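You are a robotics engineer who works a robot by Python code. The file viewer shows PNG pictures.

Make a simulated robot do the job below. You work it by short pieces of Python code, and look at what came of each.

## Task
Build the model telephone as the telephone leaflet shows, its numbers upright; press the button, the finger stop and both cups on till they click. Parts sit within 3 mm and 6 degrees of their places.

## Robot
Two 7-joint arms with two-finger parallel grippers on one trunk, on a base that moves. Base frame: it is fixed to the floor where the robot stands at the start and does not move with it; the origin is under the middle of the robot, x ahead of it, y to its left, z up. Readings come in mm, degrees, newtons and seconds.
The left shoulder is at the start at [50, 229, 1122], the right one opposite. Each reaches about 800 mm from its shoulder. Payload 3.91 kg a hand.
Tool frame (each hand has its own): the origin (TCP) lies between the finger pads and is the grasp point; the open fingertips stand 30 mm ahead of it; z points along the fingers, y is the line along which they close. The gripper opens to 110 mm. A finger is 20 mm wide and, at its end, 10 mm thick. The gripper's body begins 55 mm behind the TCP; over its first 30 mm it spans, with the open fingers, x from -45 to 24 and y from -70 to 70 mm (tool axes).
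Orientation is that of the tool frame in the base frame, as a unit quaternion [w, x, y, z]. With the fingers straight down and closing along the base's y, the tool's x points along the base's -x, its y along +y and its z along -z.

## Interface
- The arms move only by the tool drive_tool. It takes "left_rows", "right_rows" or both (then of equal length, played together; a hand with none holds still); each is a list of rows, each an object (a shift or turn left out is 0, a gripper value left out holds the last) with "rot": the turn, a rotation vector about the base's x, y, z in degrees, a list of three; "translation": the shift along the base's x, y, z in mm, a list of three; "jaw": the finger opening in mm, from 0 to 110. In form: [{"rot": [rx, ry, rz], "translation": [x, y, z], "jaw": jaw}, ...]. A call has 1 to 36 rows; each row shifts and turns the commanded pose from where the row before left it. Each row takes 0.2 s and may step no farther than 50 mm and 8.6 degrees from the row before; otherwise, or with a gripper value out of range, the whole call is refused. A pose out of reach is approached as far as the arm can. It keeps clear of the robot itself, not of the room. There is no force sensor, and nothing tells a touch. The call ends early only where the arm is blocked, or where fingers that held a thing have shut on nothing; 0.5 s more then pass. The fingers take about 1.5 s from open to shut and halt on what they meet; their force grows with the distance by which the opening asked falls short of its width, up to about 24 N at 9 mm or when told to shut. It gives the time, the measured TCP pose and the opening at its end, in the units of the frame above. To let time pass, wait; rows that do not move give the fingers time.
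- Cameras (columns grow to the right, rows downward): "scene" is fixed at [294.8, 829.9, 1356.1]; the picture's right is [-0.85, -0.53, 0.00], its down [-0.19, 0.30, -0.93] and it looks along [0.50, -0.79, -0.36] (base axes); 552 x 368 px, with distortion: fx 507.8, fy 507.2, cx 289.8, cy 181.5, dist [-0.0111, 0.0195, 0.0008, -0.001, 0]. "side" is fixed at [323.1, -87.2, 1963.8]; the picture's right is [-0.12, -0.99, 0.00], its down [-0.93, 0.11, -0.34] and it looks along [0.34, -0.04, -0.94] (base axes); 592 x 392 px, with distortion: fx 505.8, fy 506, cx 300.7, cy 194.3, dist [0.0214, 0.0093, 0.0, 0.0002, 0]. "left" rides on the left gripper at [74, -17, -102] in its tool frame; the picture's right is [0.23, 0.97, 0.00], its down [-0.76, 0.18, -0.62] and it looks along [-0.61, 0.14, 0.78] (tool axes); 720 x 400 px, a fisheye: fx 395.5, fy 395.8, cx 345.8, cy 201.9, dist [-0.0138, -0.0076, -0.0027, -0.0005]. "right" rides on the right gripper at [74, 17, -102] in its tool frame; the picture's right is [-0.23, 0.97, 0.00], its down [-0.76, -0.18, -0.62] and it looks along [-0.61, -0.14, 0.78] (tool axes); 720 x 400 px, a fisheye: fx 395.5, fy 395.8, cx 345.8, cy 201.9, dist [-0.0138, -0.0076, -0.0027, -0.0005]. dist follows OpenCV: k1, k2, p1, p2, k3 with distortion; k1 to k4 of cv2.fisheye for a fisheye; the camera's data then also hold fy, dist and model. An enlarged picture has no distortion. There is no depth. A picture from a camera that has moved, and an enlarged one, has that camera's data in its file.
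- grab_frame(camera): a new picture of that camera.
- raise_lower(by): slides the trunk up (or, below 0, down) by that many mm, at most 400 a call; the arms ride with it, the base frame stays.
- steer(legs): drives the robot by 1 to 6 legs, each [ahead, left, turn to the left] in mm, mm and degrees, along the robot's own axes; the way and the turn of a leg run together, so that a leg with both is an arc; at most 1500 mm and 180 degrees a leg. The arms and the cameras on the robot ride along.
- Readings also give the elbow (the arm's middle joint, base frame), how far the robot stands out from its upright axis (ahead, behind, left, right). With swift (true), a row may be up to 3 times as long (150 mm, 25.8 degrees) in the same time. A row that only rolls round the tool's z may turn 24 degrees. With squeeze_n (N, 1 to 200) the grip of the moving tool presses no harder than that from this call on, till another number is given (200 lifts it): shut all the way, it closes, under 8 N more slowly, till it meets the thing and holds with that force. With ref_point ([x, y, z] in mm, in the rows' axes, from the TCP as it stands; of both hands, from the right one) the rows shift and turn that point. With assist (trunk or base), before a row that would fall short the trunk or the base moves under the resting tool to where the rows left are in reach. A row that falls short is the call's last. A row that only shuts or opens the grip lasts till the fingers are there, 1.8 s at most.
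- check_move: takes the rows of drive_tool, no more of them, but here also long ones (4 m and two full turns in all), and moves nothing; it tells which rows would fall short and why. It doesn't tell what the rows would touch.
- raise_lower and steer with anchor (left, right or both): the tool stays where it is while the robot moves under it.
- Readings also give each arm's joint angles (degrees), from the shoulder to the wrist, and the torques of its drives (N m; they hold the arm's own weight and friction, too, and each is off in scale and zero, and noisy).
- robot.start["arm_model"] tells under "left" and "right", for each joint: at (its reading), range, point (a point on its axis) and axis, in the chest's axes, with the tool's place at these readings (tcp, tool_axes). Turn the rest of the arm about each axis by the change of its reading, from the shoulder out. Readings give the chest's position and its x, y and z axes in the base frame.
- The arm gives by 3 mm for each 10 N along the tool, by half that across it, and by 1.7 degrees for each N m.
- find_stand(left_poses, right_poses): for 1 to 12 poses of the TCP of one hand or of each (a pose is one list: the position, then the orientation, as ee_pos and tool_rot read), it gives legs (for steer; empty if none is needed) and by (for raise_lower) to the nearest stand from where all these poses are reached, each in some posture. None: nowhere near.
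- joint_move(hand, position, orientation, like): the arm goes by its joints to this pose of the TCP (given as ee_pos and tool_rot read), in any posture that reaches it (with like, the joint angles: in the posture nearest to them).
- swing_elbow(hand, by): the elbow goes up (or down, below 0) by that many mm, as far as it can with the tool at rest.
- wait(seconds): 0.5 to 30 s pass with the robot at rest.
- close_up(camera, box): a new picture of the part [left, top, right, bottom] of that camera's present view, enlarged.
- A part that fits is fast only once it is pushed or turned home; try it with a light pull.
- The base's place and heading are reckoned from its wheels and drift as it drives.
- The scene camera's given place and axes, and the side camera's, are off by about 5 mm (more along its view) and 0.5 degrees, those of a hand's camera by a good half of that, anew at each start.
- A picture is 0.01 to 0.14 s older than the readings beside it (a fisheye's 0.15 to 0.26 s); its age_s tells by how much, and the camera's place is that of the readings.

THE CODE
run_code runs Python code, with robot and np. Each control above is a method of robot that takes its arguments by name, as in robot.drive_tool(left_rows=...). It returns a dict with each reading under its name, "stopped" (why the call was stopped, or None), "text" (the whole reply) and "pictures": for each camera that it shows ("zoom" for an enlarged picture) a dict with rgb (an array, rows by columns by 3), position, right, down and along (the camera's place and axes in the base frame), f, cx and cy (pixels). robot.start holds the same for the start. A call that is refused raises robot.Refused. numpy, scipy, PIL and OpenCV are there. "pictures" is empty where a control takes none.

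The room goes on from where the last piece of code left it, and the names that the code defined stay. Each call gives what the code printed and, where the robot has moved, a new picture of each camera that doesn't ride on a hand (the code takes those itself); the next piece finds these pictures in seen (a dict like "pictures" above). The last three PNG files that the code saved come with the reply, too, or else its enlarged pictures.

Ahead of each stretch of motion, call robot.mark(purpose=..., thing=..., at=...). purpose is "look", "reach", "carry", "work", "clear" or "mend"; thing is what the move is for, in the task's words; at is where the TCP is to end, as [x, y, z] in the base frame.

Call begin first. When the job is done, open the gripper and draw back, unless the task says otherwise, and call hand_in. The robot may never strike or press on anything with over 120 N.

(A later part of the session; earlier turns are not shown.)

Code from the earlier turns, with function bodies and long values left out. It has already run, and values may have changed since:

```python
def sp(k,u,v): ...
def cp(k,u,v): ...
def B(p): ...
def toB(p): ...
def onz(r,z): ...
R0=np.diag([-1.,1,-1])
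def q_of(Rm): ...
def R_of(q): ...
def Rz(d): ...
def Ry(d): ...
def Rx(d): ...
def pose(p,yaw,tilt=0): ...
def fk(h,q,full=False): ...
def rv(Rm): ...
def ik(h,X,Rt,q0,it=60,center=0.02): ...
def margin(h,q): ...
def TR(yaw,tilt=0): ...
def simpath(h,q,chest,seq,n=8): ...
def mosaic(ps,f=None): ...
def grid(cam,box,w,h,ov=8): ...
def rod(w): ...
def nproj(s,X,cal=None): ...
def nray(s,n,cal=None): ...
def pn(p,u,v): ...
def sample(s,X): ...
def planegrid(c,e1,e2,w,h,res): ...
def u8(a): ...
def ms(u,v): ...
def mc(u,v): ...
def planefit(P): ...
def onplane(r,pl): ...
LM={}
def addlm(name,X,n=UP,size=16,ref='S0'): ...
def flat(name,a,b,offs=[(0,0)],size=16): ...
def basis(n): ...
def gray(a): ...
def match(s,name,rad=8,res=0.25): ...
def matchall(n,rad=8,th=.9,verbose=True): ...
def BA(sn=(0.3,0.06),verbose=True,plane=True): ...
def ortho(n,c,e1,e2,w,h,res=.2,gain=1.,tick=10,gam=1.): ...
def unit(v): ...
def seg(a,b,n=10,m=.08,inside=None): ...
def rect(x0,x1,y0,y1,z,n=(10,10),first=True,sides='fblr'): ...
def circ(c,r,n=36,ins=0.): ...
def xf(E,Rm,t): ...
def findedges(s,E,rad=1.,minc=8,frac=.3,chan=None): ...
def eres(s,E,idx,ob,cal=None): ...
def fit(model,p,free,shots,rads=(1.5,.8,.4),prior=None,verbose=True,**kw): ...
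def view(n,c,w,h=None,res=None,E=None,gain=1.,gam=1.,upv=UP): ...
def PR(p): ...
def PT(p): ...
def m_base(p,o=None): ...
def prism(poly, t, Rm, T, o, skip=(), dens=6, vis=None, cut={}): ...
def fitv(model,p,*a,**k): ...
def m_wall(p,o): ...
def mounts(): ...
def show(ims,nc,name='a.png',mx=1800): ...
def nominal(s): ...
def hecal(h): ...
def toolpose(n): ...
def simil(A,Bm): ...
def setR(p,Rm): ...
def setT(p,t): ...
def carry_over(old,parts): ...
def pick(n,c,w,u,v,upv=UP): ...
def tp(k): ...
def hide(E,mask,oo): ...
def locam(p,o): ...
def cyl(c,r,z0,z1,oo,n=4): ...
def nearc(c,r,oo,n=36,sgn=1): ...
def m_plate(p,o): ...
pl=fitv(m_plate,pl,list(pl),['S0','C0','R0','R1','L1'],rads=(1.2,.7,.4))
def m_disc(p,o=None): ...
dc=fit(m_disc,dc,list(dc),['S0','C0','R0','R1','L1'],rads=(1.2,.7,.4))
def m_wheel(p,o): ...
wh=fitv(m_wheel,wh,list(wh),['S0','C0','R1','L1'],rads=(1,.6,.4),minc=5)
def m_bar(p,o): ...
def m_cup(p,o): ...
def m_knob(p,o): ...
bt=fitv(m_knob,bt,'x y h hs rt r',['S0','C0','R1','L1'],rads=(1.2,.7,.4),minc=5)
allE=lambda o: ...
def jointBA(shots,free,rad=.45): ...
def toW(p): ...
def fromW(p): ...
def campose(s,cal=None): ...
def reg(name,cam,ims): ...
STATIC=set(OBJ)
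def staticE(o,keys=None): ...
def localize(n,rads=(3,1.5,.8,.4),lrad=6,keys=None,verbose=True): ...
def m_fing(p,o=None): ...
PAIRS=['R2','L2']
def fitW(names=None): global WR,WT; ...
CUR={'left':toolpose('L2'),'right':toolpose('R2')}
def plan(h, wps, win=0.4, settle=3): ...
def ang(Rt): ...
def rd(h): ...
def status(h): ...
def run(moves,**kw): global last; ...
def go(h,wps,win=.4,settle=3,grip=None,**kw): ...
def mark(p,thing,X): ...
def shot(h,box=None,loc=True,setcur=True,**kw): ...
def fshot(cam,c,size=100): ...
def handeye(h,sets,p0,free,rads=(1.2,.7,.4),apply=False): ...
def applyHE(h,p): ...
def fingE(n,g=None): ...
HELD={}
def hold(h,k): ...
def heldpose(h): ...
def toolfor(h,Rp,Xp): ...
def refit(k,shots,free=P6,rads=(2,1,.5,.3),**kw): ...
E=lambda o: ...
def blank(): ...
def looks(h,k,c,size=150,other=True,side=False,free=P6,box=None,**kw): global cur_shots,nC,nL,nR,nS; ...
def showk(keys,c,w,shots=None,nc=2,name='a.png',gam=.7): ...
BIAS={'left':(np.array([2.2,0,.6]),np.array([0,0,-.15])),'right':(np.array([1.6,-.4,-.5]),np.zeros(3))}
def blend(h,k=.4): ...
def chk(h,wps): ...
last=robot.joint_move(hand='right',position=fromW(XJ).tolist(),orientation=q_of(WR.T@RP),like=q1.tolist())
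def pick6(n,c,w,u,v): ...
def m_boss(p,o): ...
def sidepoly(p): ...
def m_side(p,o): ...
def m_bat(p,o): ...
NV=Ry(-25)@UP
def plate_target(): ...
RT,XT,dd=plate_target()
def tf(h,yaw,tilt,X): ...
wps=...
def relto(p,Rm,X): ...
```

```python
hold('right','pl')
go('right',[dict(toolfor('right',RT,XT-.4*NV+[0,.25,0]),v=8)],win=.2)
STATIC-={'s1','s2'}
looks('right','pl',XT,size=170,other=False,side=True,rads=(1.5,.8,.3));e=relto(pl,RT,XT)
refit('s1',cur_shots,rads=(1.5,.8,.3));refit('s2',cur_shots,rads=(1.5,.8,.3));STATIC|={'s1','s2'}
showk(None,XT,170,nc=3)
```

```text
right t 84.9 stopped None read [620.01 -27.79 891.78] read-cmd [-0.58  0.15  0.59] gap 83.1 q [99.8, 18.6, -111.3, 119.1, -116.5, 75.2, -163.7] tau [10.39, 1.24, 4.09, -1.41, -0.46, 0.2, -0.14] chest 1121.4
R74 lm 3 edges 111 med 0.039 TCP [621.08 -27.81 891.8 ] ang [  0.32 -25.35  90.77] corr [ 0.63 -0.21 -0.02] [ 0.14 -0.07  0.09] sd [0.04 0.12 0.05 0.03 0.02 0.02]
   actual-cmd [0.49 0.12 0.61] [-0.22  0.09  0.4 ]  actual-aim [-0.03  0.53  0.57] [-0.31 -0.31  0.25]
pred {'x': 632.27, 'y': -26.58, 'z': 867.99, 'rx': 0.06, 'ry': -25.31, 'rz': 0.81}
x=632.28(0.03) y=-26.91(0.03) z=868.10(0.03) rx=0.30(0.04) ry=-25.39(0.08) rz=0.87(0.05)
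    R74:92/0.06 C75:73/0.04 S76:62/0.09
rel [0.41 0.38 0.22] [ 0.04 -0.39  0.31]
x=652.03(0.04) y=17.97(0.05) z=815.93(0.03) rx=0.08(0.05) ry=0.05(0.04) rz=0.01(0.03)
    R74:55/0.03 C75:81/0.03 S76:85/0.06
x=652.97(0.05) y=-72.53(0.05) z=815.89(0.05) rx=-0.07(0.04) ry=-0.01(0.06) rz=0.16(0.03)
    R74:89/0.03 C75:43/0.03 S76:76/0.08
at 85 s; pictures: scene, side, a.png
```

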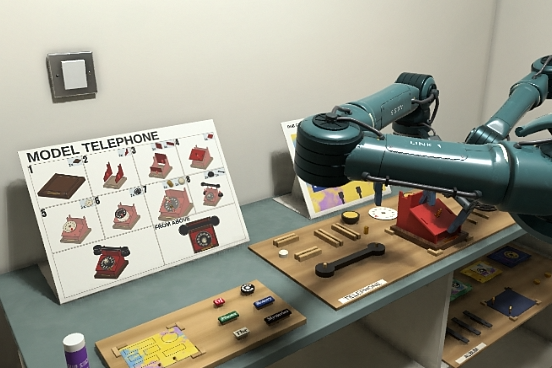

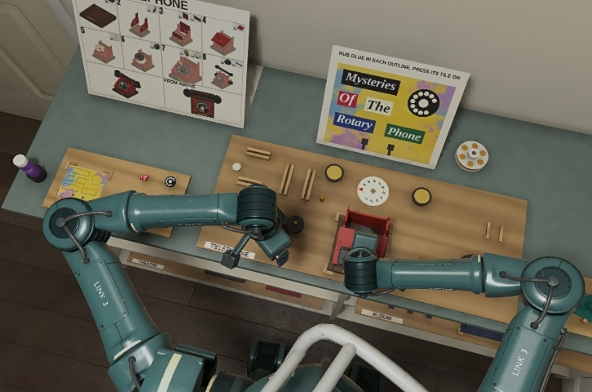

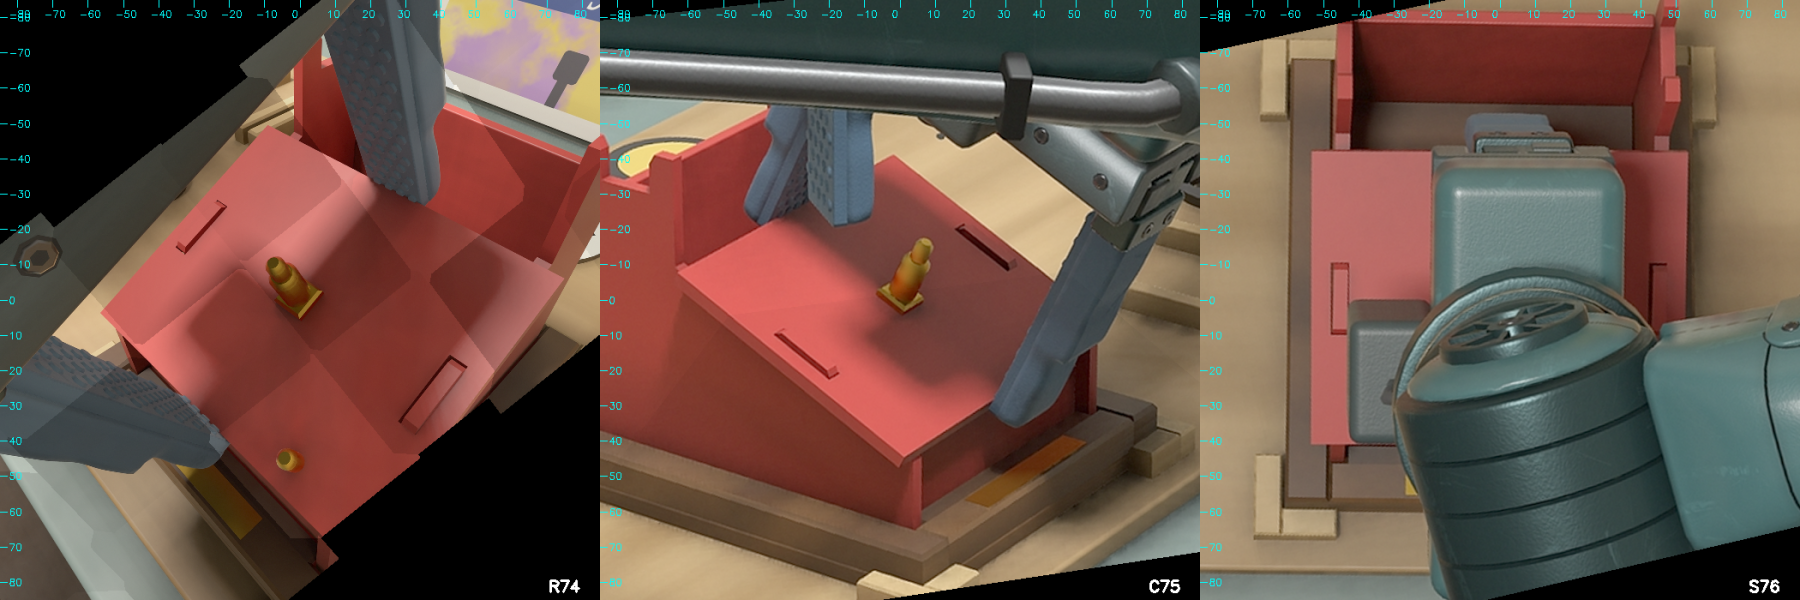

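```python
X=CUR['right'][1];WAIT_R=np.array([645,-288,990.])
wps=[dict(X=X+55*NV,v=110),dict(X=[600,-140,975],R=TR(65,14),v=170,jaw=40),dict(X=WAIT_R,R=TR(26),v=170)]
chk('right',wps)
GD=PT(dc)+[0,0,27.4];RD=TR(dc['rz']+90)
r=chk('left',[dict(X=[760,40,985]),dict(X=GD+[0,0,110],R=RD),dict(X=GD),dict(X=GD+[0,0,130]),dict(X=[700,-27,985],R=TR(30,12)),dict(X=XT+100*NV,R=TR(90,25)),dict(X=XT+30*NV)])
ch=toW(last['chest position'])
q=simpath('left',last['left_joint angles'],ch,[('a',CUR['left'][1],-36,0),('disc',GD,-36,0),('up',GD+[0,0,130],-36,0),('place',XT+30*NV,90,25)])
q=simpath('right',last['right_joint angles'],ch,[('a',X,90,25),('wait',WAIT_R,26,0),('wheel',[663,-284,849],26,0),('place',XT+37*NV,-31,25)])
```

```text
every row is in reach
left hand would fall short: row 3, 6, 7 (row 3: joint 7 at its end (1 is at the shoulder); short by 24.0 mm and 0.0 degrees; the last pose is in reach with the trunk moved by -250.0 mm; with assist the robot looks for a place from which the rows are in reach)
a          [ 101.   49.  -88.  124.  -79.   94. -140.] err 0.0 marg 20 elbow [ 481.  450. 1163.]
disc       [  82.  -11.  -96.   30.  -90.   81. -172.] err 9.0 marg 0 elbow [ 563.  149. 1078.]
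up         [  95.   -9.  -92.   35.  -85.   92. -172.] err 0.7 marg 0 elbow [ 568.  161. 1147.]
place      [  96.    9. -106.  111. -115.   80.   17.] err 0.0 marg 32 elbow [ 574.  259. 1150.]
a          [ 105.   17. -116.  119. -114.   71. -162.] err 0.0 marg 10 elbow [ 561. -300. 1191.]
wait       [ 104.   62.  -97.  109.  -82.   93. -159.] err 0.0 marg 13 elbow [ 425. -492. 1161.]
wheel      [  84.   58.  -98.  103.  -96.   78. -160.] err 0.0 marg 12 elbow [ 445. -481. 1101.]
place      [  92.   21. -102.  120. -119.   84.  -46.] err 0.0 marg 24 elbow [ 562. -322. 1129.]
at 85 s; pictures: scene, side
```

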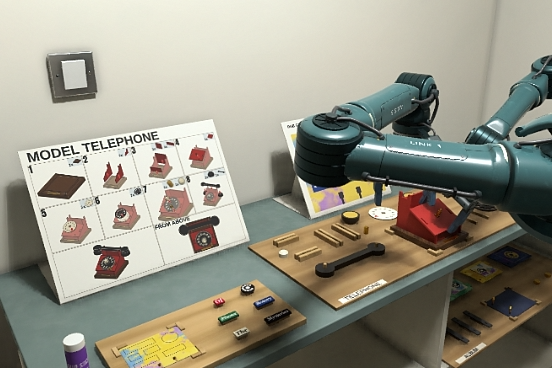

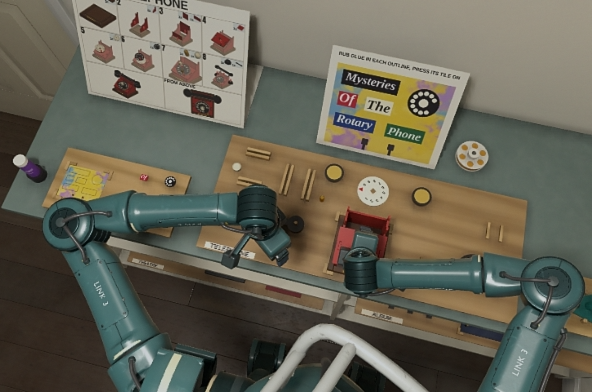

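```python
mark('clear','dial plate',X+55*NV)
go('right',[],grip=96,settle=0);STATIC.add('pl')
mark('reach','finger wheel',WAIT_R);blend('right')
go('right',wps)
nC=fshot('scene',XT,170);nS=fshot('side',XT+[15,0,0],170)
refit('pl',[nC,nS],rads=(1.5,.8,.3));refit('s1',[nC,nS],rads=(1,.5,.3));refit('s2',[nC,nS],rads=(1,.5,.3));refit('base',[nC,nS],'x y rz',rads=(.7,.35))
nR=shot('right',[180,0,720,250]);PAIRS.append(nR);refit('pl',[nC,nS,nR],rads=(.8,.3))
RD=TR(dc['rz']+105)
r=chk('left',[dict(X=[760,40,985],R=RD),dict(X=GD+[0,0,110],R=RD),dict(X=GD),dict(X=GD+[0,0,130]),dict(X=[700,-27,985],R=TR(40,12)),dict(X=XT+100*NV,R=TR(105,25)),dict(X=XT+30*NV)])
show([view(n,XT,170,E=staticE,gam=.7) for n in[nR,nC,nS]],3)
```

```text
right t 85.5 stopped None read [620.14 -27.84 891.88] read-cmd [-0.45  0.09  0.69] gap 96.0 q [99.8, 18.6, -111.3, 119.1, -116.5, 75.2, -163.7] tau [10.12, 0.66, 4.13, -1.1, -0.44, 0.15, -0.07] chest 1121.4
right t 88.8 stopped None read [ 644.05 -289.4   989.65] read-cmd [-0.42 -1.2   0.34] gap 39.9 q [110.4, 61.7, -104.9, 108.9, -79.8, 90.0, -159.9] tau [8.56, -3.42, 4.58, -1.75, -0.03, 0.1, -0.07] chest 1121.2
x=632.05(0.03) y=-27.08(0.03) z=867.59(0.03) rx=0.21(0.03) ry=-25.07(0.07) rz=0.71(0.05)
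    C77:92/0.02 S78:105/0.06
x=652.09(0.07) y=17.92(0.08) z=815.89(0.04) rx=0.05(0.07) ry=-0.03(0.05) rz=0.03(0.04)
    C77:86/0.02 S78:97/0.06
x=652.92(0.07) y=-72.56(0.07) z=815.98(0.05) rx=-0.11(0.06) ry=-0.08(0.07) rz=0.05(0.04)
    C77:43/0.02 S78:104/0.04
x=650.00(0.02) y=-27.25(0.03) rz=-0.01(0.03)
    C77:54/0.03 S78:86/0.02
R79 lm 3 edges 742 med 0.034 TCP [ 644.97 -289.41  988.68] ang [ 0.11  0.27 25.96] corr [ 0.85 -1.13 -0.27] [-0.01  0.06  0.13] sd [0.04 0.02 0.03 0.   0.01 0.  ]
   actual-cmd [ 0.5  -1.22 -0.64] [0.2  0.22 0.31]  actual-aim [-0.03 -1.41 -1.32] [ 0.11  0.27 -0.04]
x=632.02(0.02) y=-27.05(0.02) z=867.62(0.02) rx=0.26(0.03) ry=-25.04(0.05) rz=0.72(0.03)
    C77:92/0.04 S78:105/0.07 R79:95/0.03
every row is in reach
at 89 s; pictures: scene, side, a.png
```

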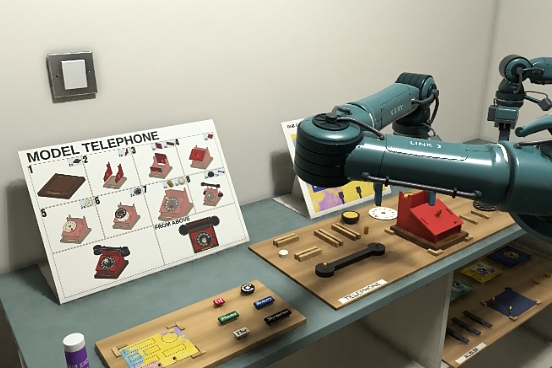

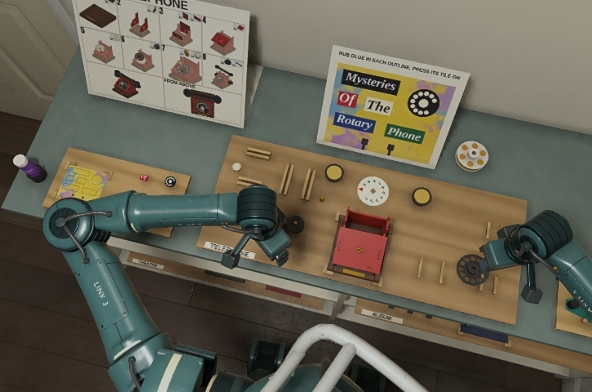

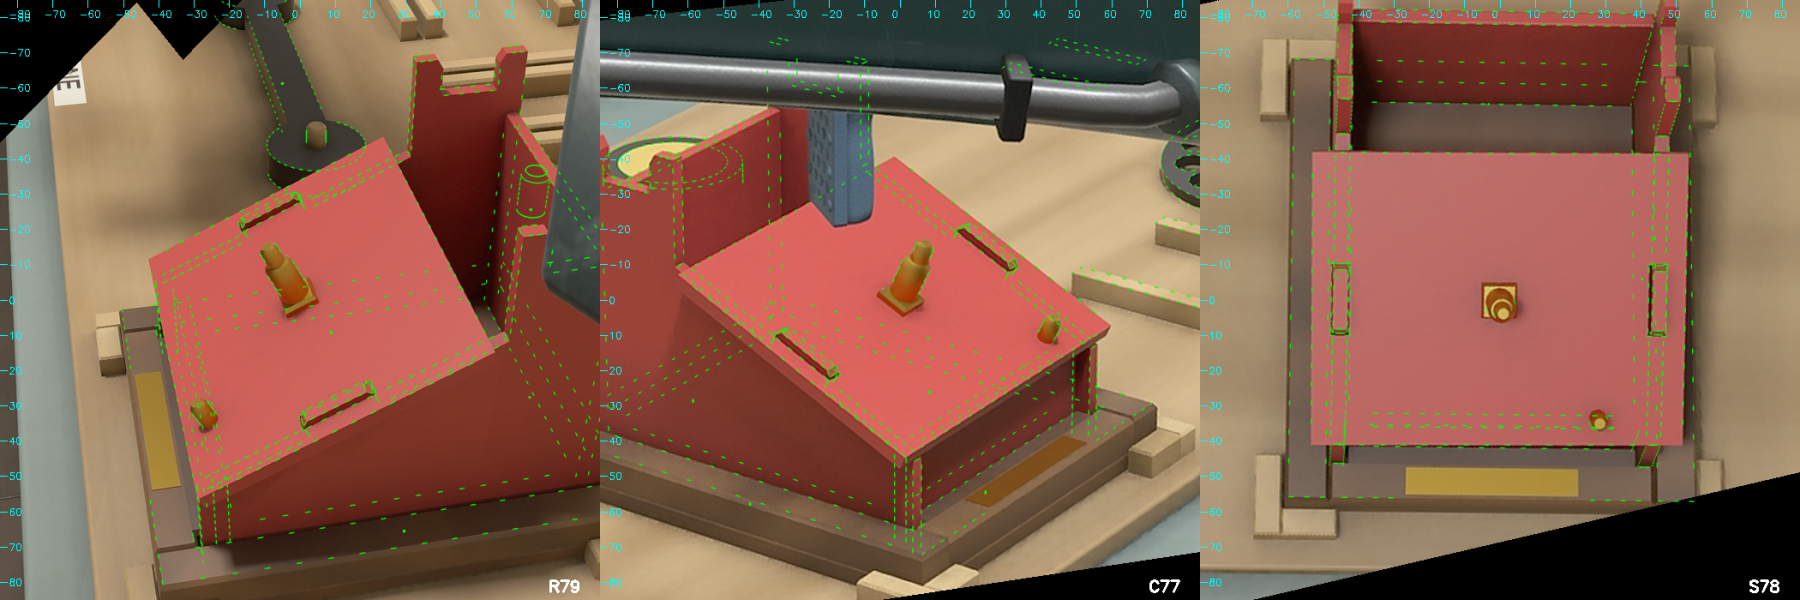

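```python
mark('reach','number disc',GD);blend('left')
go('left',[dict(X=[760,40,985],R=RD,v=200,jaw=90),dict(X=GD+[0,0,105],v=180),dict(X=GD+[0,0,10],v=110)])
nC=fshot('scene',PT(dc)+[0,0,15],110);q=fit(m_disc,dc,'x y rz',[nC],rads=(2,1,.5))
nL=shot('left');PAIRS.append(nL)
show([view(n,PT(dc)+[0,0,10],140,E=lambda o:np.vstack([staticE(o),fingE(nL)]),gam=.7) for n in[nL,nC]],2)
```

```text
left t 92.5 stopped None read [797.28 -32.24 849.51] read-cmd [ 0.72 -0.18 -1.25] gap 89.3 q [82.2, -10.3, -93.5, 32.0, -92.4, 82.4, -158.3] tau [17.7, 0.19, 3.7, 0.21, 0.04, -0.04, 0.02] chest 1121.2
x=798.22(0.04) y=-31.91(0.04) rz=-126.08(0.15)
    C80:87/0.02
L81 lm 3 edges 265 med 0.024 TCP [797.26 -31.38 851.17] ang [ -0.05  -0.11 -20.91] corr [-0.19  0.3  -0.46] [ 0.02 -0.05  0.16] sd [0.03 0.03 0.02 0.02 0.04 0.01]
   actual-cmd [0.69 0.67 0.41] [ 0.1  -0.12 -0.1 ]  actual-aim [-0.91  0.55  0.83] [-0.05 -0.11  0.13]
at 93 s; pictures: scene, side, a.png
```

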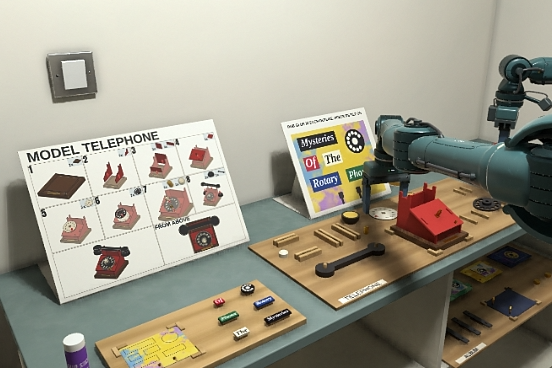

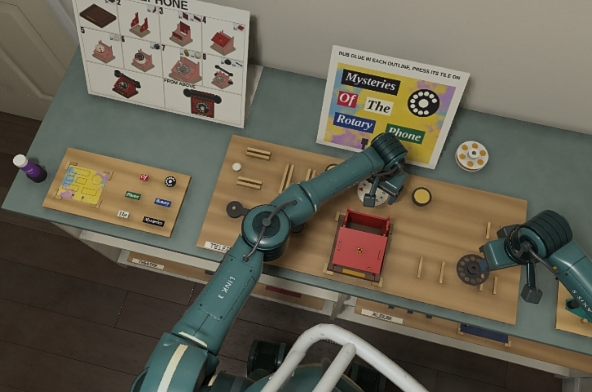

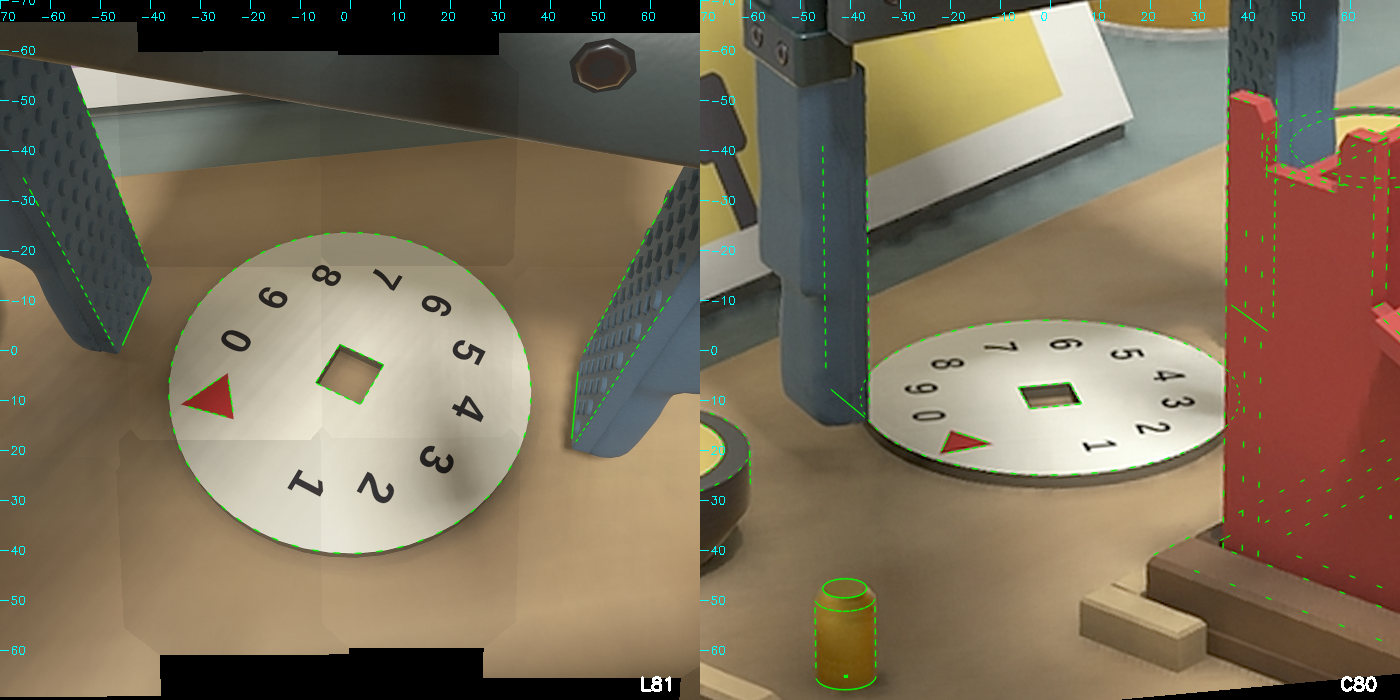

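```python
BIAS['left']=(np.array([1.6,0.1,.6]),np.array([0,0,-.15]));blend('left',.3)
go('left',[dict(X=[GD[0],GD[1],839.9],R=RD,v=30)])
nL=shot('left',[150,0,560,220])
if CUR['left'][1][2]<841:
    go('left',[],grip=0,settle=2)
    nL=shot('left',[150,0,560,220]);nC=fshot('scene',PT(dc)+[0,0,15],110)
    hold('left','dc');print(HELD['left'][2])
    show([view(n,PT(dc)+[0,0,10],140,E=lambda o:np.vstack([m_disc(dc),fingE(nL)]),gam=.7) for n in[nL,nC]],2)
```

```text
left t 94.0 stopped None read [796.79 -31.78 838.51] read-cmd [-0.41  0.65 -0.92] gap 89.3 q [81.1, -11.4, -93.8, 29.5, -92.6, 81.4, -159.6] tau [16.59, -0.7, 3.27, 0.22, 0.11, -0.1, -0.02] chest 1121.2
L82 lm 3 edges 112 med 0.026 TCP [798.39 -31.4  840.34] ang [  0.01  -0.18 -20.88] corr [-0.76  0.57  0.05] [ 0.03 -0.16  0.18] sd [0.05 0.06 0.08 0.09 0.12 0.05]
   actual-cmd [1.19 1.03 0.9 ] [ 0.08 -0.26  0.05]  actual-aim [0.22 0.53 0.44] [ 0.01 -0.18  0.17]
left t 95.2 stopped None read [796.68 -32.04 838.51] read-cmd [-0.53  0.39 -0.92] gap 74.0 q [81.0, -11.7, -93.8, 29.0, -92.6, 81.5, -159.9] tau [15.73, -0.29, 2.87, -0.07, 0.09, -0.12, -0.03] chest 1121.2
L83 lm 2 edges 109 med 0.046 TCP [798.16 -32.03 840.41] ang [  0.22   0.13 -20.83] corr [-0.94  0.24  0.14] [0.2  0.08 0.29] sd [0.06 0.07 0.11 0.11 0.15 0.05]
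   actual-cmd [0.96 0.4  0.98] [0.28 0.05 0.1 ]  actual-aim [-0.23 -0.63  0.08] [0.2  0.31 0.05]
[-0.07  0.02 27.47]
at 95 s; pictures: scene, side, a.png
```

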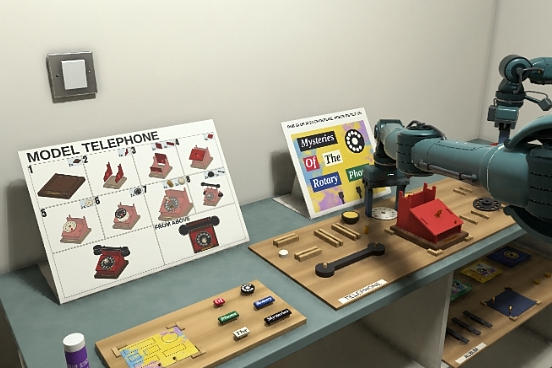

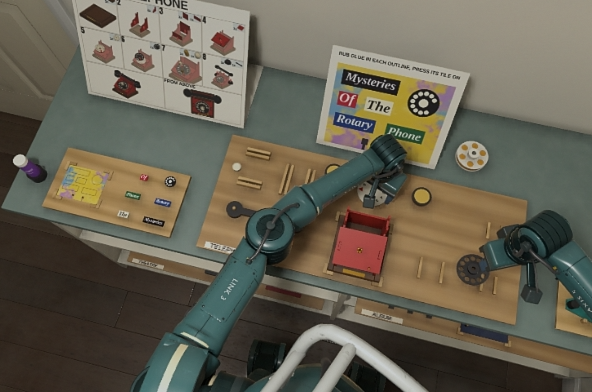

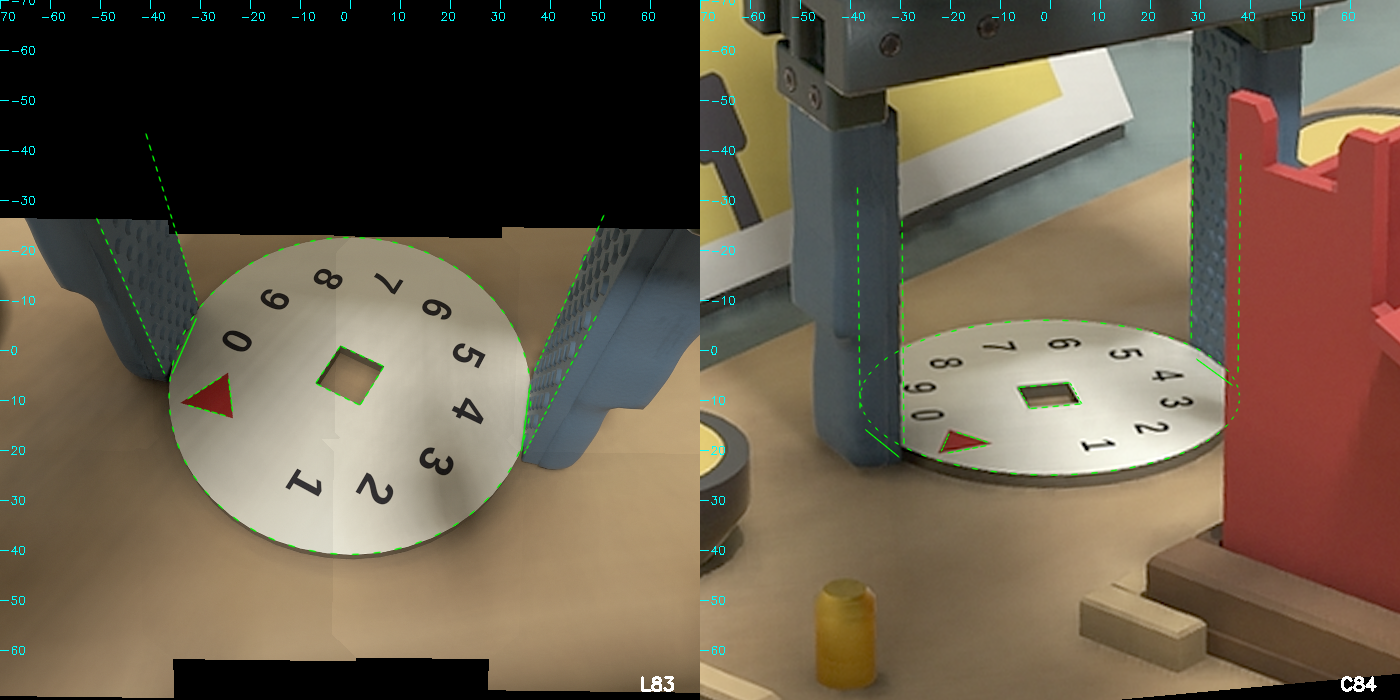

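```python
for k in LM:
    if k.startswith('disc') or k.startswith('gold'): LM[k]['alive']=False
def onplate(h,z,xy=(0,0),rz=0): return toolfor(h,PR(pl)@Rz(rz),PT(pl)+PR(pl)@np.array([xy[0],xy[1],z]))
mark('carry','number disc',onplate('left',3)['X']);X=CUR['left'][1];blend('left')
go('left',[dict(X=X+[0,0,25],v=60),dict(tf('left',-110,0,[797,-32,905]),v=130),dict(tf('left',-88,3,[760,-30,955]),v=130),dict(tf('left',-38,18,[660,-28,962]),v=130),dict(onplate('left',75),v=120),dict(onplate('left',29.5),v=70)])
looks('left','dc',PT(pl)+20*NV,size=120,other=[440,30,720,230]);PAIRS.append(cur_shots[0]);e=relto(dc,PR(pl),PT(pl))
showk(['pl','dc'],PT(pl)+20*NV,130,nc=3)
```

```text
left t 100.7 stopped None read [607.76 -28.76 916.08] read-cmd [ 1.   -1.25 -2.37] gap 73.9 q [91.2, 10.2, -97.5, 113.1, -115.9, 89.2, 30.1] tau [13.0, 0.74, 6.2, 0.13, -0.38, 0.05, 0.04] chest 1121.7
L85 lm 1 edges 325 med 0.039 TCP [607.99 -28.32 917.88] ang [  0.56 -24.92 105.73] corr [ 0.44 -0.19  0.11] [0.04 0.   0.29] sd [0.03 0.03 0.05 0.02 0.01 0.01]
   actual-cmd [ 1.23 -0.81 -0.56] [ 0.49  0.15 -0.14]  actual-aim [ 0.02 -1.09 -1.39] [ 0.6   0.03 -0.09]
R87 lm 0 edges 398 med 0.044 TCP [ 645.15 -288.97  989.05] ang [ 0.02  0.17 26.05] corr [ 1.01 -0.87  0.29] [-0.03 -0.09  0.18] sd [0.05 0.04 0.07 0.01 0.02 0.01]
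   actual-cmd [ 0.69 -0.78 -0.26] [0.11 0.11 0.4 ]  actual-aim [0.18 0.44 0.38] [-0.1  -0.1   0.09]
pred {'x': 619.54, 'y': -28.02, 'z': 892.96, 'rx': 0.82, 'ry': -25.01, 'rz': 0.62}
x=619.53(0.02) y=-28.08(0.02) z=893.25(0.02) rx=0.49(0.04) ry=-24.74(0.05) rz=0.69(0.10)
    L85:94/0.03 C86:88/0.03 R87:93/0.02
rel [-0.48 -0.91 28.51] [ 0.22  0.3  -0.13]
at 101 s; pictures: scene, side, a.png
```

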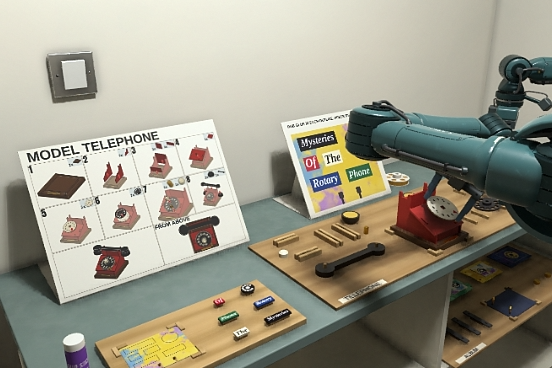

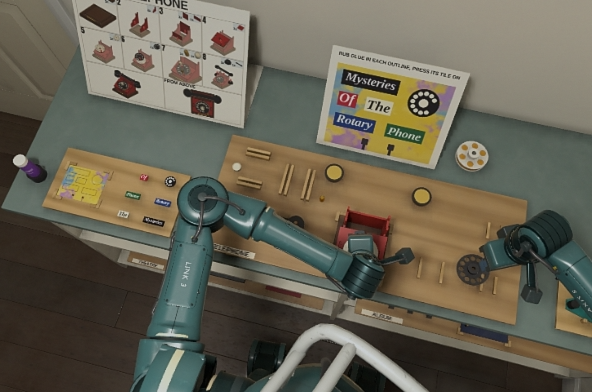

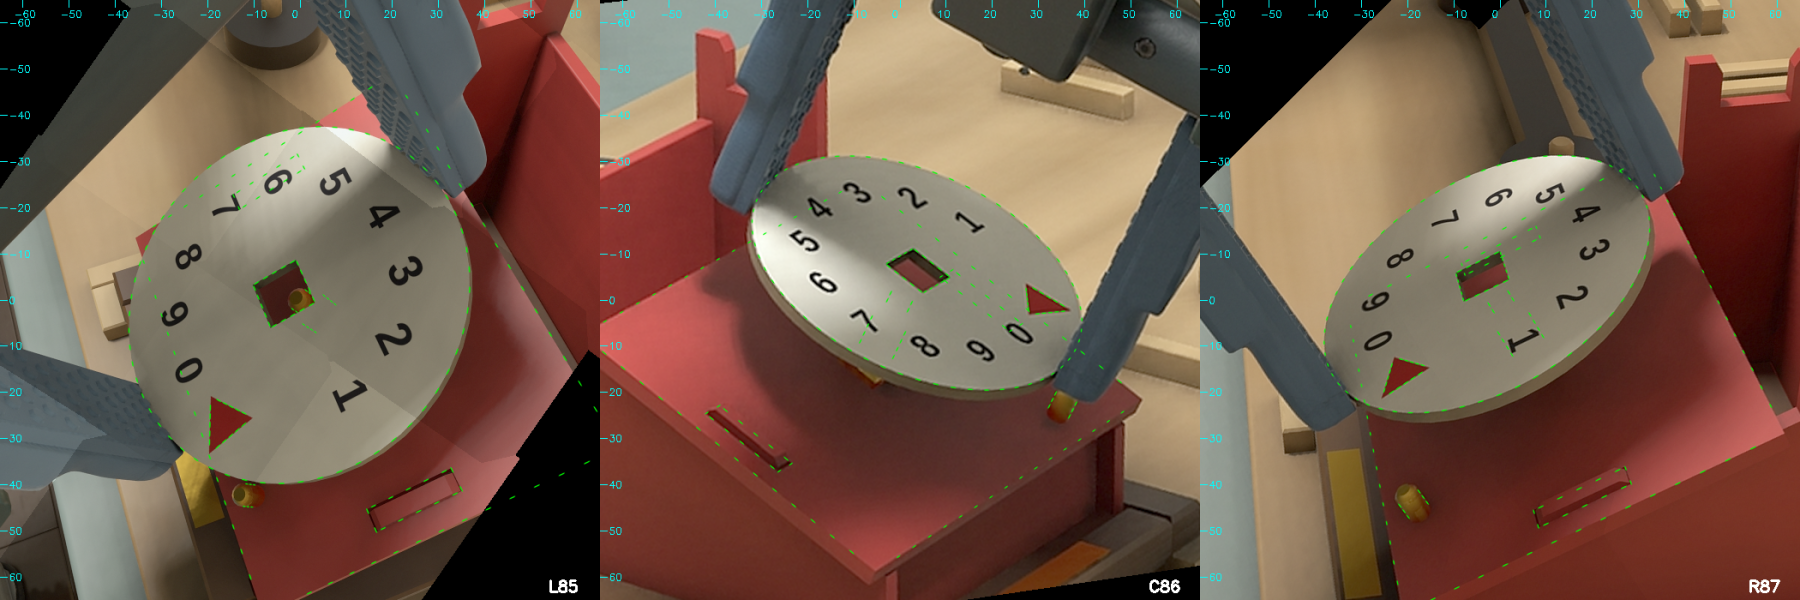

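```python
hold('left','dc');blend('left',.3)
go('left',[dict(onplate('left',25.5),v=12),dict(onplate('left',7.5),v=28)],win=.3)
looks('left','dc',PT(pl)+5*NV,size=120,other=[440,30,720,230]);e=relto(dc,PR(pl),PT(pl));hold('left','dc')
if np.abs(e[:2]).max()<1.2:
    blend('left',.2)
    go('left',[dict(onplate('left',5.7),T=.3),dict(onplate('left',2.5),v=8)],win=.2)
    looks('left','dc',PT(pl)+5*NV,size=120,other=[440,30,720,230]);refit('pl',cur_shots[1:],rads=(1,.5,.3));e=relto(dc,PR(pl),PT(pl))
showk(['pl','dc'],PT(pl)+5*NV,130,nc=3)
```

```text
left t 102.8 stopped None read [616.32 -29.07 898.08] read-cmd [ 0.48 -2.38 -1.13] gap 73.9 q [89.4, 10.4, -99.5, 111.4, -118.9, 86.9, 29.5] tau [13.36, 0.71, 6.21, 0.5, -0.42, 0.07, 0.01] chest 1121.7
L88 lm 1 edges 343 med 0.038 TCP [617.2  -27.89 898.8 ] ang [  0.25 -25.31 105.72] corr [ 0.68 -0.17  0.04] [0.17 0.08 0.28] sd [0.02 0.03 0.04 0.02 0.01 0.01]
   actual-cmd [ 1.36 -1.21 -0.41] [ 0.29  0.02 -0.18]  actual-aim [ 0.02 -0.67 -0.2 ] [-0.05 -0.09 -0.04]
R90 lm 0 edges 452 med 0.042 TCP [ 645.16 -288.95  989.04] ang [ 0.01  0.16 26.05] corr [ 1.01 -0.86  0.27] [-0.03 -0.1   0.18] sd [0.05 0.04 0.07 0.01 0.02 0.01]
   actual-cmd [ 0.69 -0.76 -0.27] [0.1 0.1 0.4]  actual-aim [0.18 0.46 0.37] [-0.1  -0.11  0.09]
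pred {'x': 628.9, 'y': -27.78, 'z': 874.24, 'rx': 0.19, 'ry': -25.13, 'rz': 0.68}
x=628.89(0.02) y=-27.84(0.02) z=874.24(0.02) rx=0.18(0.04) ry=-25.13(0.06) rz=0.68(0.10)
    L88:92/0.03 C89:83/0.03 R90:89/0.04
rel [-0.04 -0.76  7.33] [-0.07 -0.09 -0.  ]
left t 104.5 stopped None read [617.98 -26.95 893.98] read-cmd [ 0.08 -0.74 -0.69] gap 73.9 q [89.0, 10.7, -99.9, 111.3, -119.5, 86.5, 29.3] tau [11.95, 0.19, 5.29, 0.59, -0.17, 0.02, 0.03] chest 1121.7
L91 lm 1 edges 333 med 0.064 TCP [619.08 -26.81 894.99] ang [  0.47 -25.25 105.88] corr [-0.24 -1.09  0.1 ] [0.36 0.05 0.45] sd [0.03 0.03 0.06 0.02 0.01 0.01]
   actual-cmd [ 1.17 -0.6   0.33] [ 0.33 -0.01 -0.06]  actual-aim [-0.24  0.34  0.53] [ 0.09 -0.02  0.11]
R93 lm 0 edges 454 med 0.097 TCP [ 646.07 -289.05  987.77] ang [ 0.16  0.36 26.09] corr [ 2.01 -0.9  -1.  ] [0.12 0.11 0.22] sd [0.07 0.06 0.09 0.01 0.02 0.01]
   actual-cmd [ 1.6  -0.85 -1.54] [0.25 0.3  0.44]  actual-aim [ 1.1   0.36 -0.91] [0.05 0.09 0.13]
pred {'x': 630.73, 'y': -26.66, 'z': 870.42, 'rx': 0.4, 'ry': -25.07, 'rz': 0.84}
x=630.78(0.02) y=-26.30(0.03) z=870.27(0.02) rx=0.12(0.05) ry=-25.03(0.06) rz=0.63(0.13)
    L91:87/0.12 C92:86/0.03 R93:87/0.05
x=632.08(0.03) y=-26.62(0.05) z=867.31(0.03) rx=0.29(0.04) ry=-25.01(0.07) rz=0.54(0.05)
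    C92:75/0.04 R93:82/0.06
rel [0.08 0.34 3.23] [-0.15 -0.03  0.16]
at 105 s; pictures: scene, side, a.png
```

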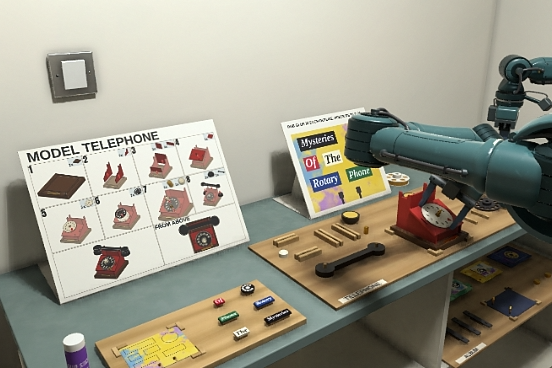

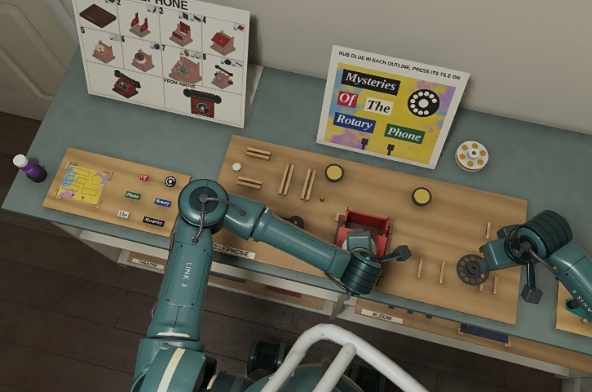

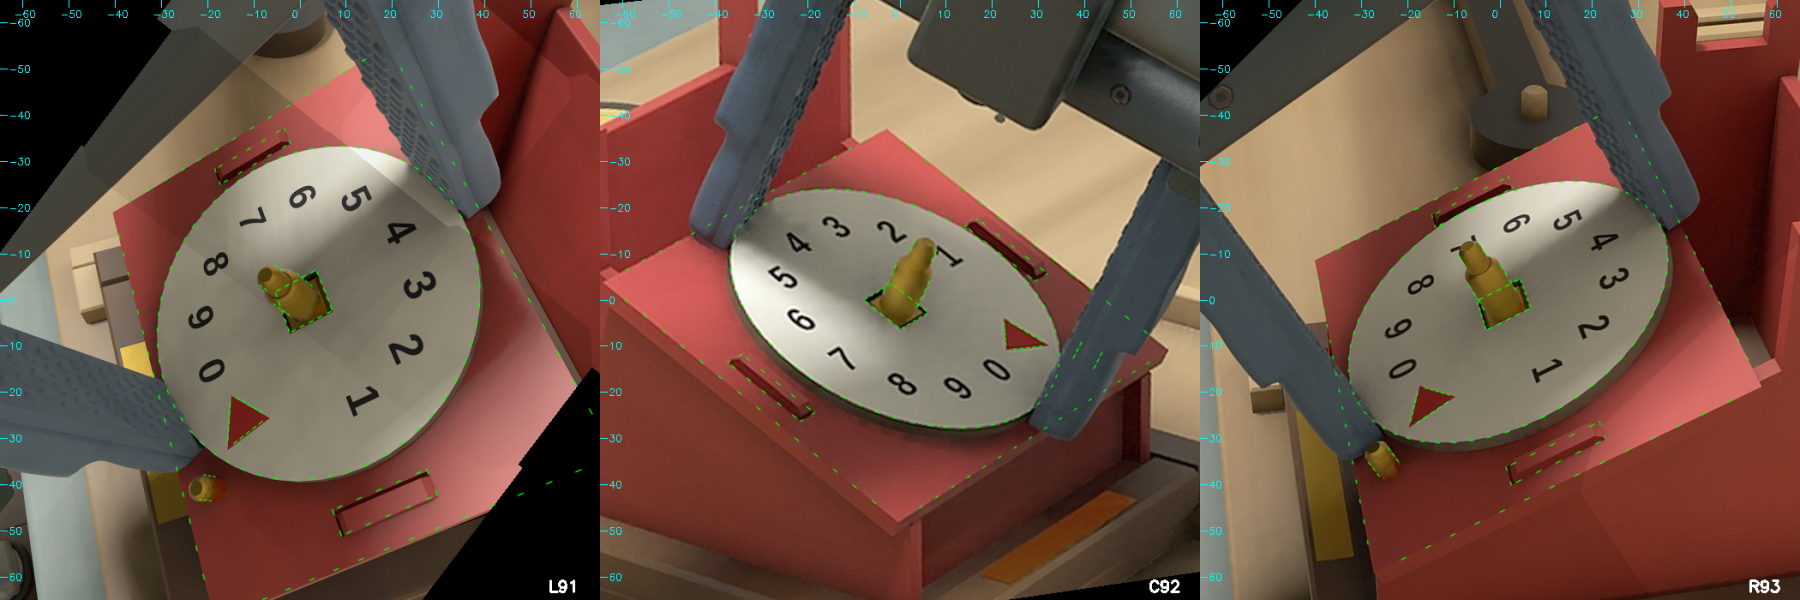

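```python
X=CUR['left'][1];GBT=PT(bt)+[0,0,31.5];RBT=TR(78)
mark('clear','number disc',X+55*NV)
go('left',[],grip=88,settle=0);blend('left')
mark('reach','button',GBT)
go('left',[dict(X=X+58*NV,v=110),dict(X=[650,130,965],R=TR(92,12),v=190,jaw=34),dict(X=GBT+[0,0,75],R=RBT,v=200),dict(X=GBT+[0,0,16],v=100)])
def remeasure(extra=(),keys=('pl','s1','s2')):
    global nC,nS
    nC=fshot('scene',XT,170);nS=fshot('side',XT+[15,0,0],170);sh=[nC,nS]+list(extra)
    for k in keys: refit(k,sh,rads=(1.5,.8,.3))
    refit('base',sh,'x y rz',rads=(1,.5,.35))
remeasure(keys=('pl','dc','s1','s2'));relto(dc,PR(pl),PT(pl));STATIC.add('dc');STATIC-={'wb','wf'}
nR=shot('right',[180,0,720,250]);refit('wh',[nR,fshot('scene',PT(wh),90),fshot('side',PT(wh),90)],rads=(1.5,.8,.3),minc=5)
RW=PR(wh)@Rz(26-wh['rz'])@R0;NW=PR(wh)[:,2];GW=PT(wh)+NW*31
mark('reach','finger wheel',GW);blend('right')
go('right',[dict(X=GW+NW*70,R=RW,v=130),dict(X=GW+NW*13,v=90)])
nR=shot('right');PAIRS.append(nR);nC=fshot('scene',PT(wh)+[0,0,15],100)
show([view(n,PT(wh)+[0,0,10],120,E=lambda o:np.vstack([staticE(o),fingE(nR)]),gam=.7) for n in[nR,nC]],2)
```

```text
left t 105.1 stopped None read [617.72 -26.83 893.98] read-cmd [-0.18 -0.63 -0.69] gap 87.9 q [89.0, 10.7, -99.9, 111.3, -119.4, 86.5, 29.3] tau [12.66, 0.63, 5.89, 0.16, -0.47, 0.04, 0.05] chest 1121.7
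left t 109.4 stopped None read [778.29 306.66 856.02] read-cmd [ 1.15  0.95 -1.04] gap 33.8 q [83.2, 42.8, -93.5, 69.9, -91.6, 80.6, -74.8] tau [15.51, 1.77, 5.88, 0.28, 0.04, -0.03, 0.03] chest 1124.7
x=631.80(0.03) y=-26.92(0.03) z=867.52(0.04) rx=0.19(0.04) ry=-25.07(0.08) rz=0.48(0.05)
    C94:83/0.03 S95:106/0.06
x=630.14(0.02) y=-26.55(0.02) z=870.09(0.04) rx=0.14(0.07) ry=-25.14(0.10) rz=0.57(0.11)
    C94:87/0.03 S95:95/0.02
x=651.92(0.09) y=18.05(0.06) z=815.86(0.07) rx=0.13(0.06) ry=0.06(0.09) rz=0.06(0.03)
    C94:61/0.03 S95:97/0.06
x=652.76(0.08) y=-72.50(0.07) z=815.94(0.07) rx=-0.18(0.06) ry=-0.04(0.09) rz=0.11(0.04)
    C94:48/0.03 S95:101/0.06
x=649.99(0.02) y=-27.25(0.02) rz=-0.00(0.03)
    C94:61/0.04 S95:87/0.02
rel [-0.41  0.37  3.04] [-0.05 -0.07  0.11]
R96 lm 1 edges 836 med 0.037 TCP [ 645.18 -289.06  988.92] ang [ 0.04  0.19 26.04] corr [ 1.04 -0.96  0.16] [-0.01 -0.07  0.17] sd [0.03 0.02 0.03 0.   0.01 0.  ]
   actual-cmd [ 0.71 -0.87 -0.39] [0.13 0.14 0.4 ]  actual-aim [0.2  0.35 0.24] [-0.07 -0.08  0.08]
x=663.59(0.02) y=-288.22(0.01) z=818.92(0.07) rx=-8.08(0.11) ry=0.77(0.08) rz=57.40(0.05)
    R96:198/0.02 C97:24/0.11 S98:181/0.04
right t 111.9 stopped None read [ 663.09 -282.9   861.85] read-cmd [-0.43 -1.27 -0.54] gap 39.9 q [96.0, 53.1, -111.4, 104.2, -95.1, 79.7, -154.0] tau [10.52, 0.06, 4.4, -1.09, -0.07, 0.2, -0.09] chest 1124.7
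R99 lm 0 edges 229 med 0.042 TCP [ 663.87 -282.44  862.86] ang [-7.99  0.64 25.77] corr [0.33 0.28 0.16] [-0.03 -0.15  0.08] sd [0.06 0.05 0.06 0.05 0.07 0.03]
   actual-cmd [ 0.35 -0.82  0.46] [ 0.23 -0.03  0.14]  actual-aim [-0.31 -0.41  0.38] [ 0.09 -0.16 -0.21]
at 112 s; pictures: scene, side, a.png
```

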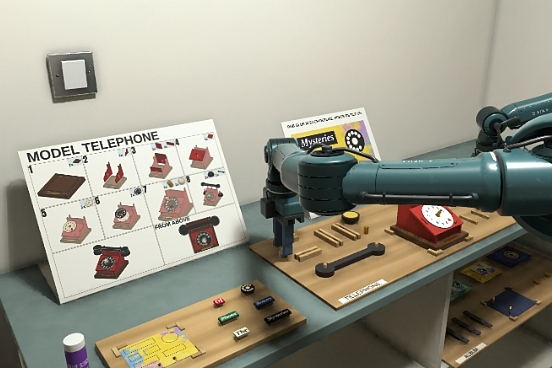

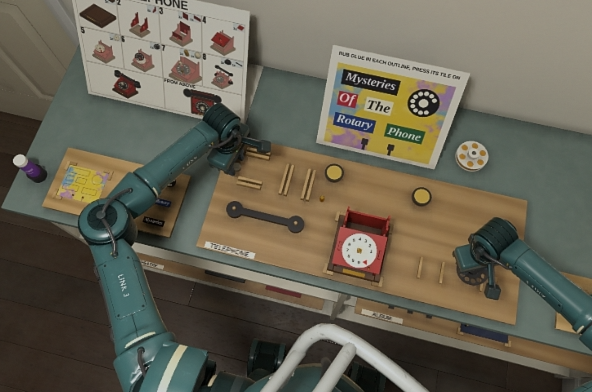

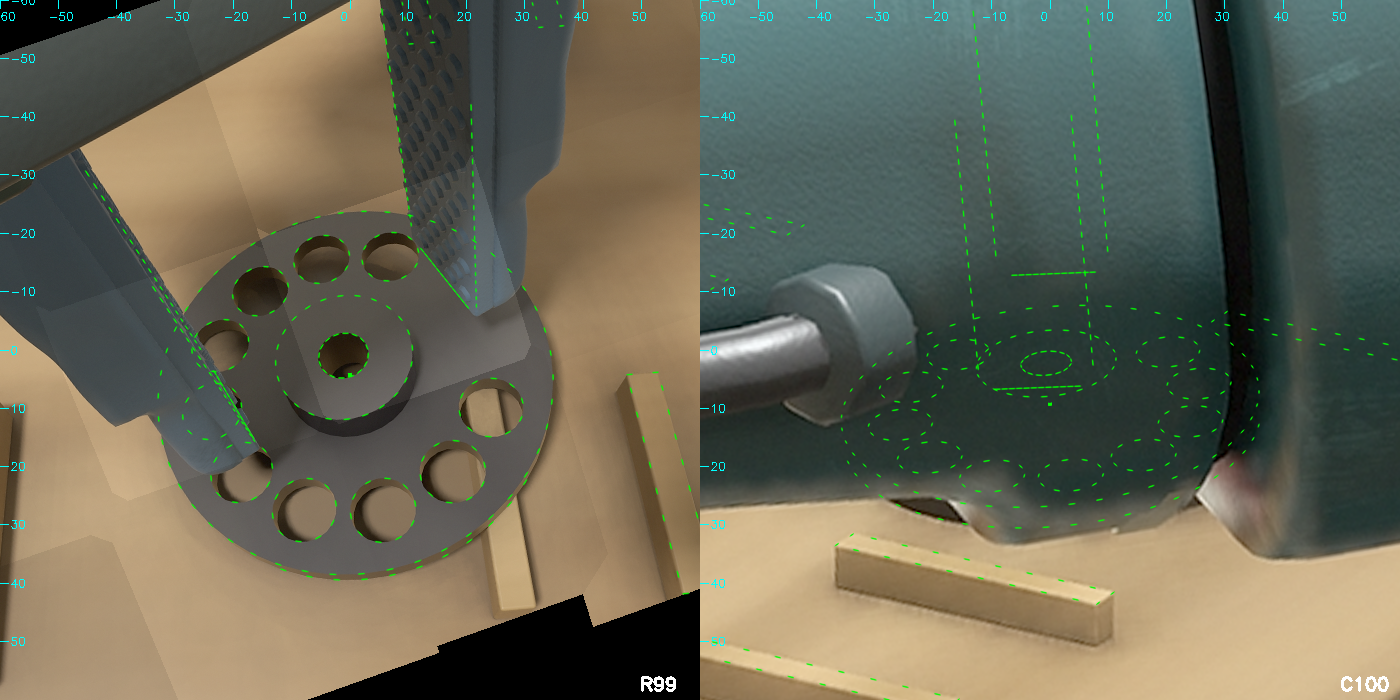

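```python
nC=fshot('scene',PT(bt)+[0,0,15],80);refit('bt',[nC],'x y',rads=(2,1,.4),minc=5)
nL=shot('left');PAIRS.append(nL)
show([view(n,PT(bt)+[0,0,10],100,E=lambda o:np.vstack([staticE(o),fingE(nL)]),gam=.7) for n in[nL,nC]],2)
```

```text
x=778.46(0.08) y=305.38(0.05)
    C101:36/0.04
L102 lm 0 edges 109 med 0.021 TCP [776.51 307.17 857.22] ang [-0.26 -0.03 77.97] corr [-2.62  1.2  -0.36] [ 0.2  -0.1   0.19] sd [0.07 0.15 0.18 0.12 0.1  0.06]
   actual-cmd [-0.64  1.47  0.15] [-0.15 -0.09 -0.2 ]  actual-aim [-1.98  1.79 -0.28] [-0.26 -0.03 -0.03]
at 112 s; pictures: a.png
```

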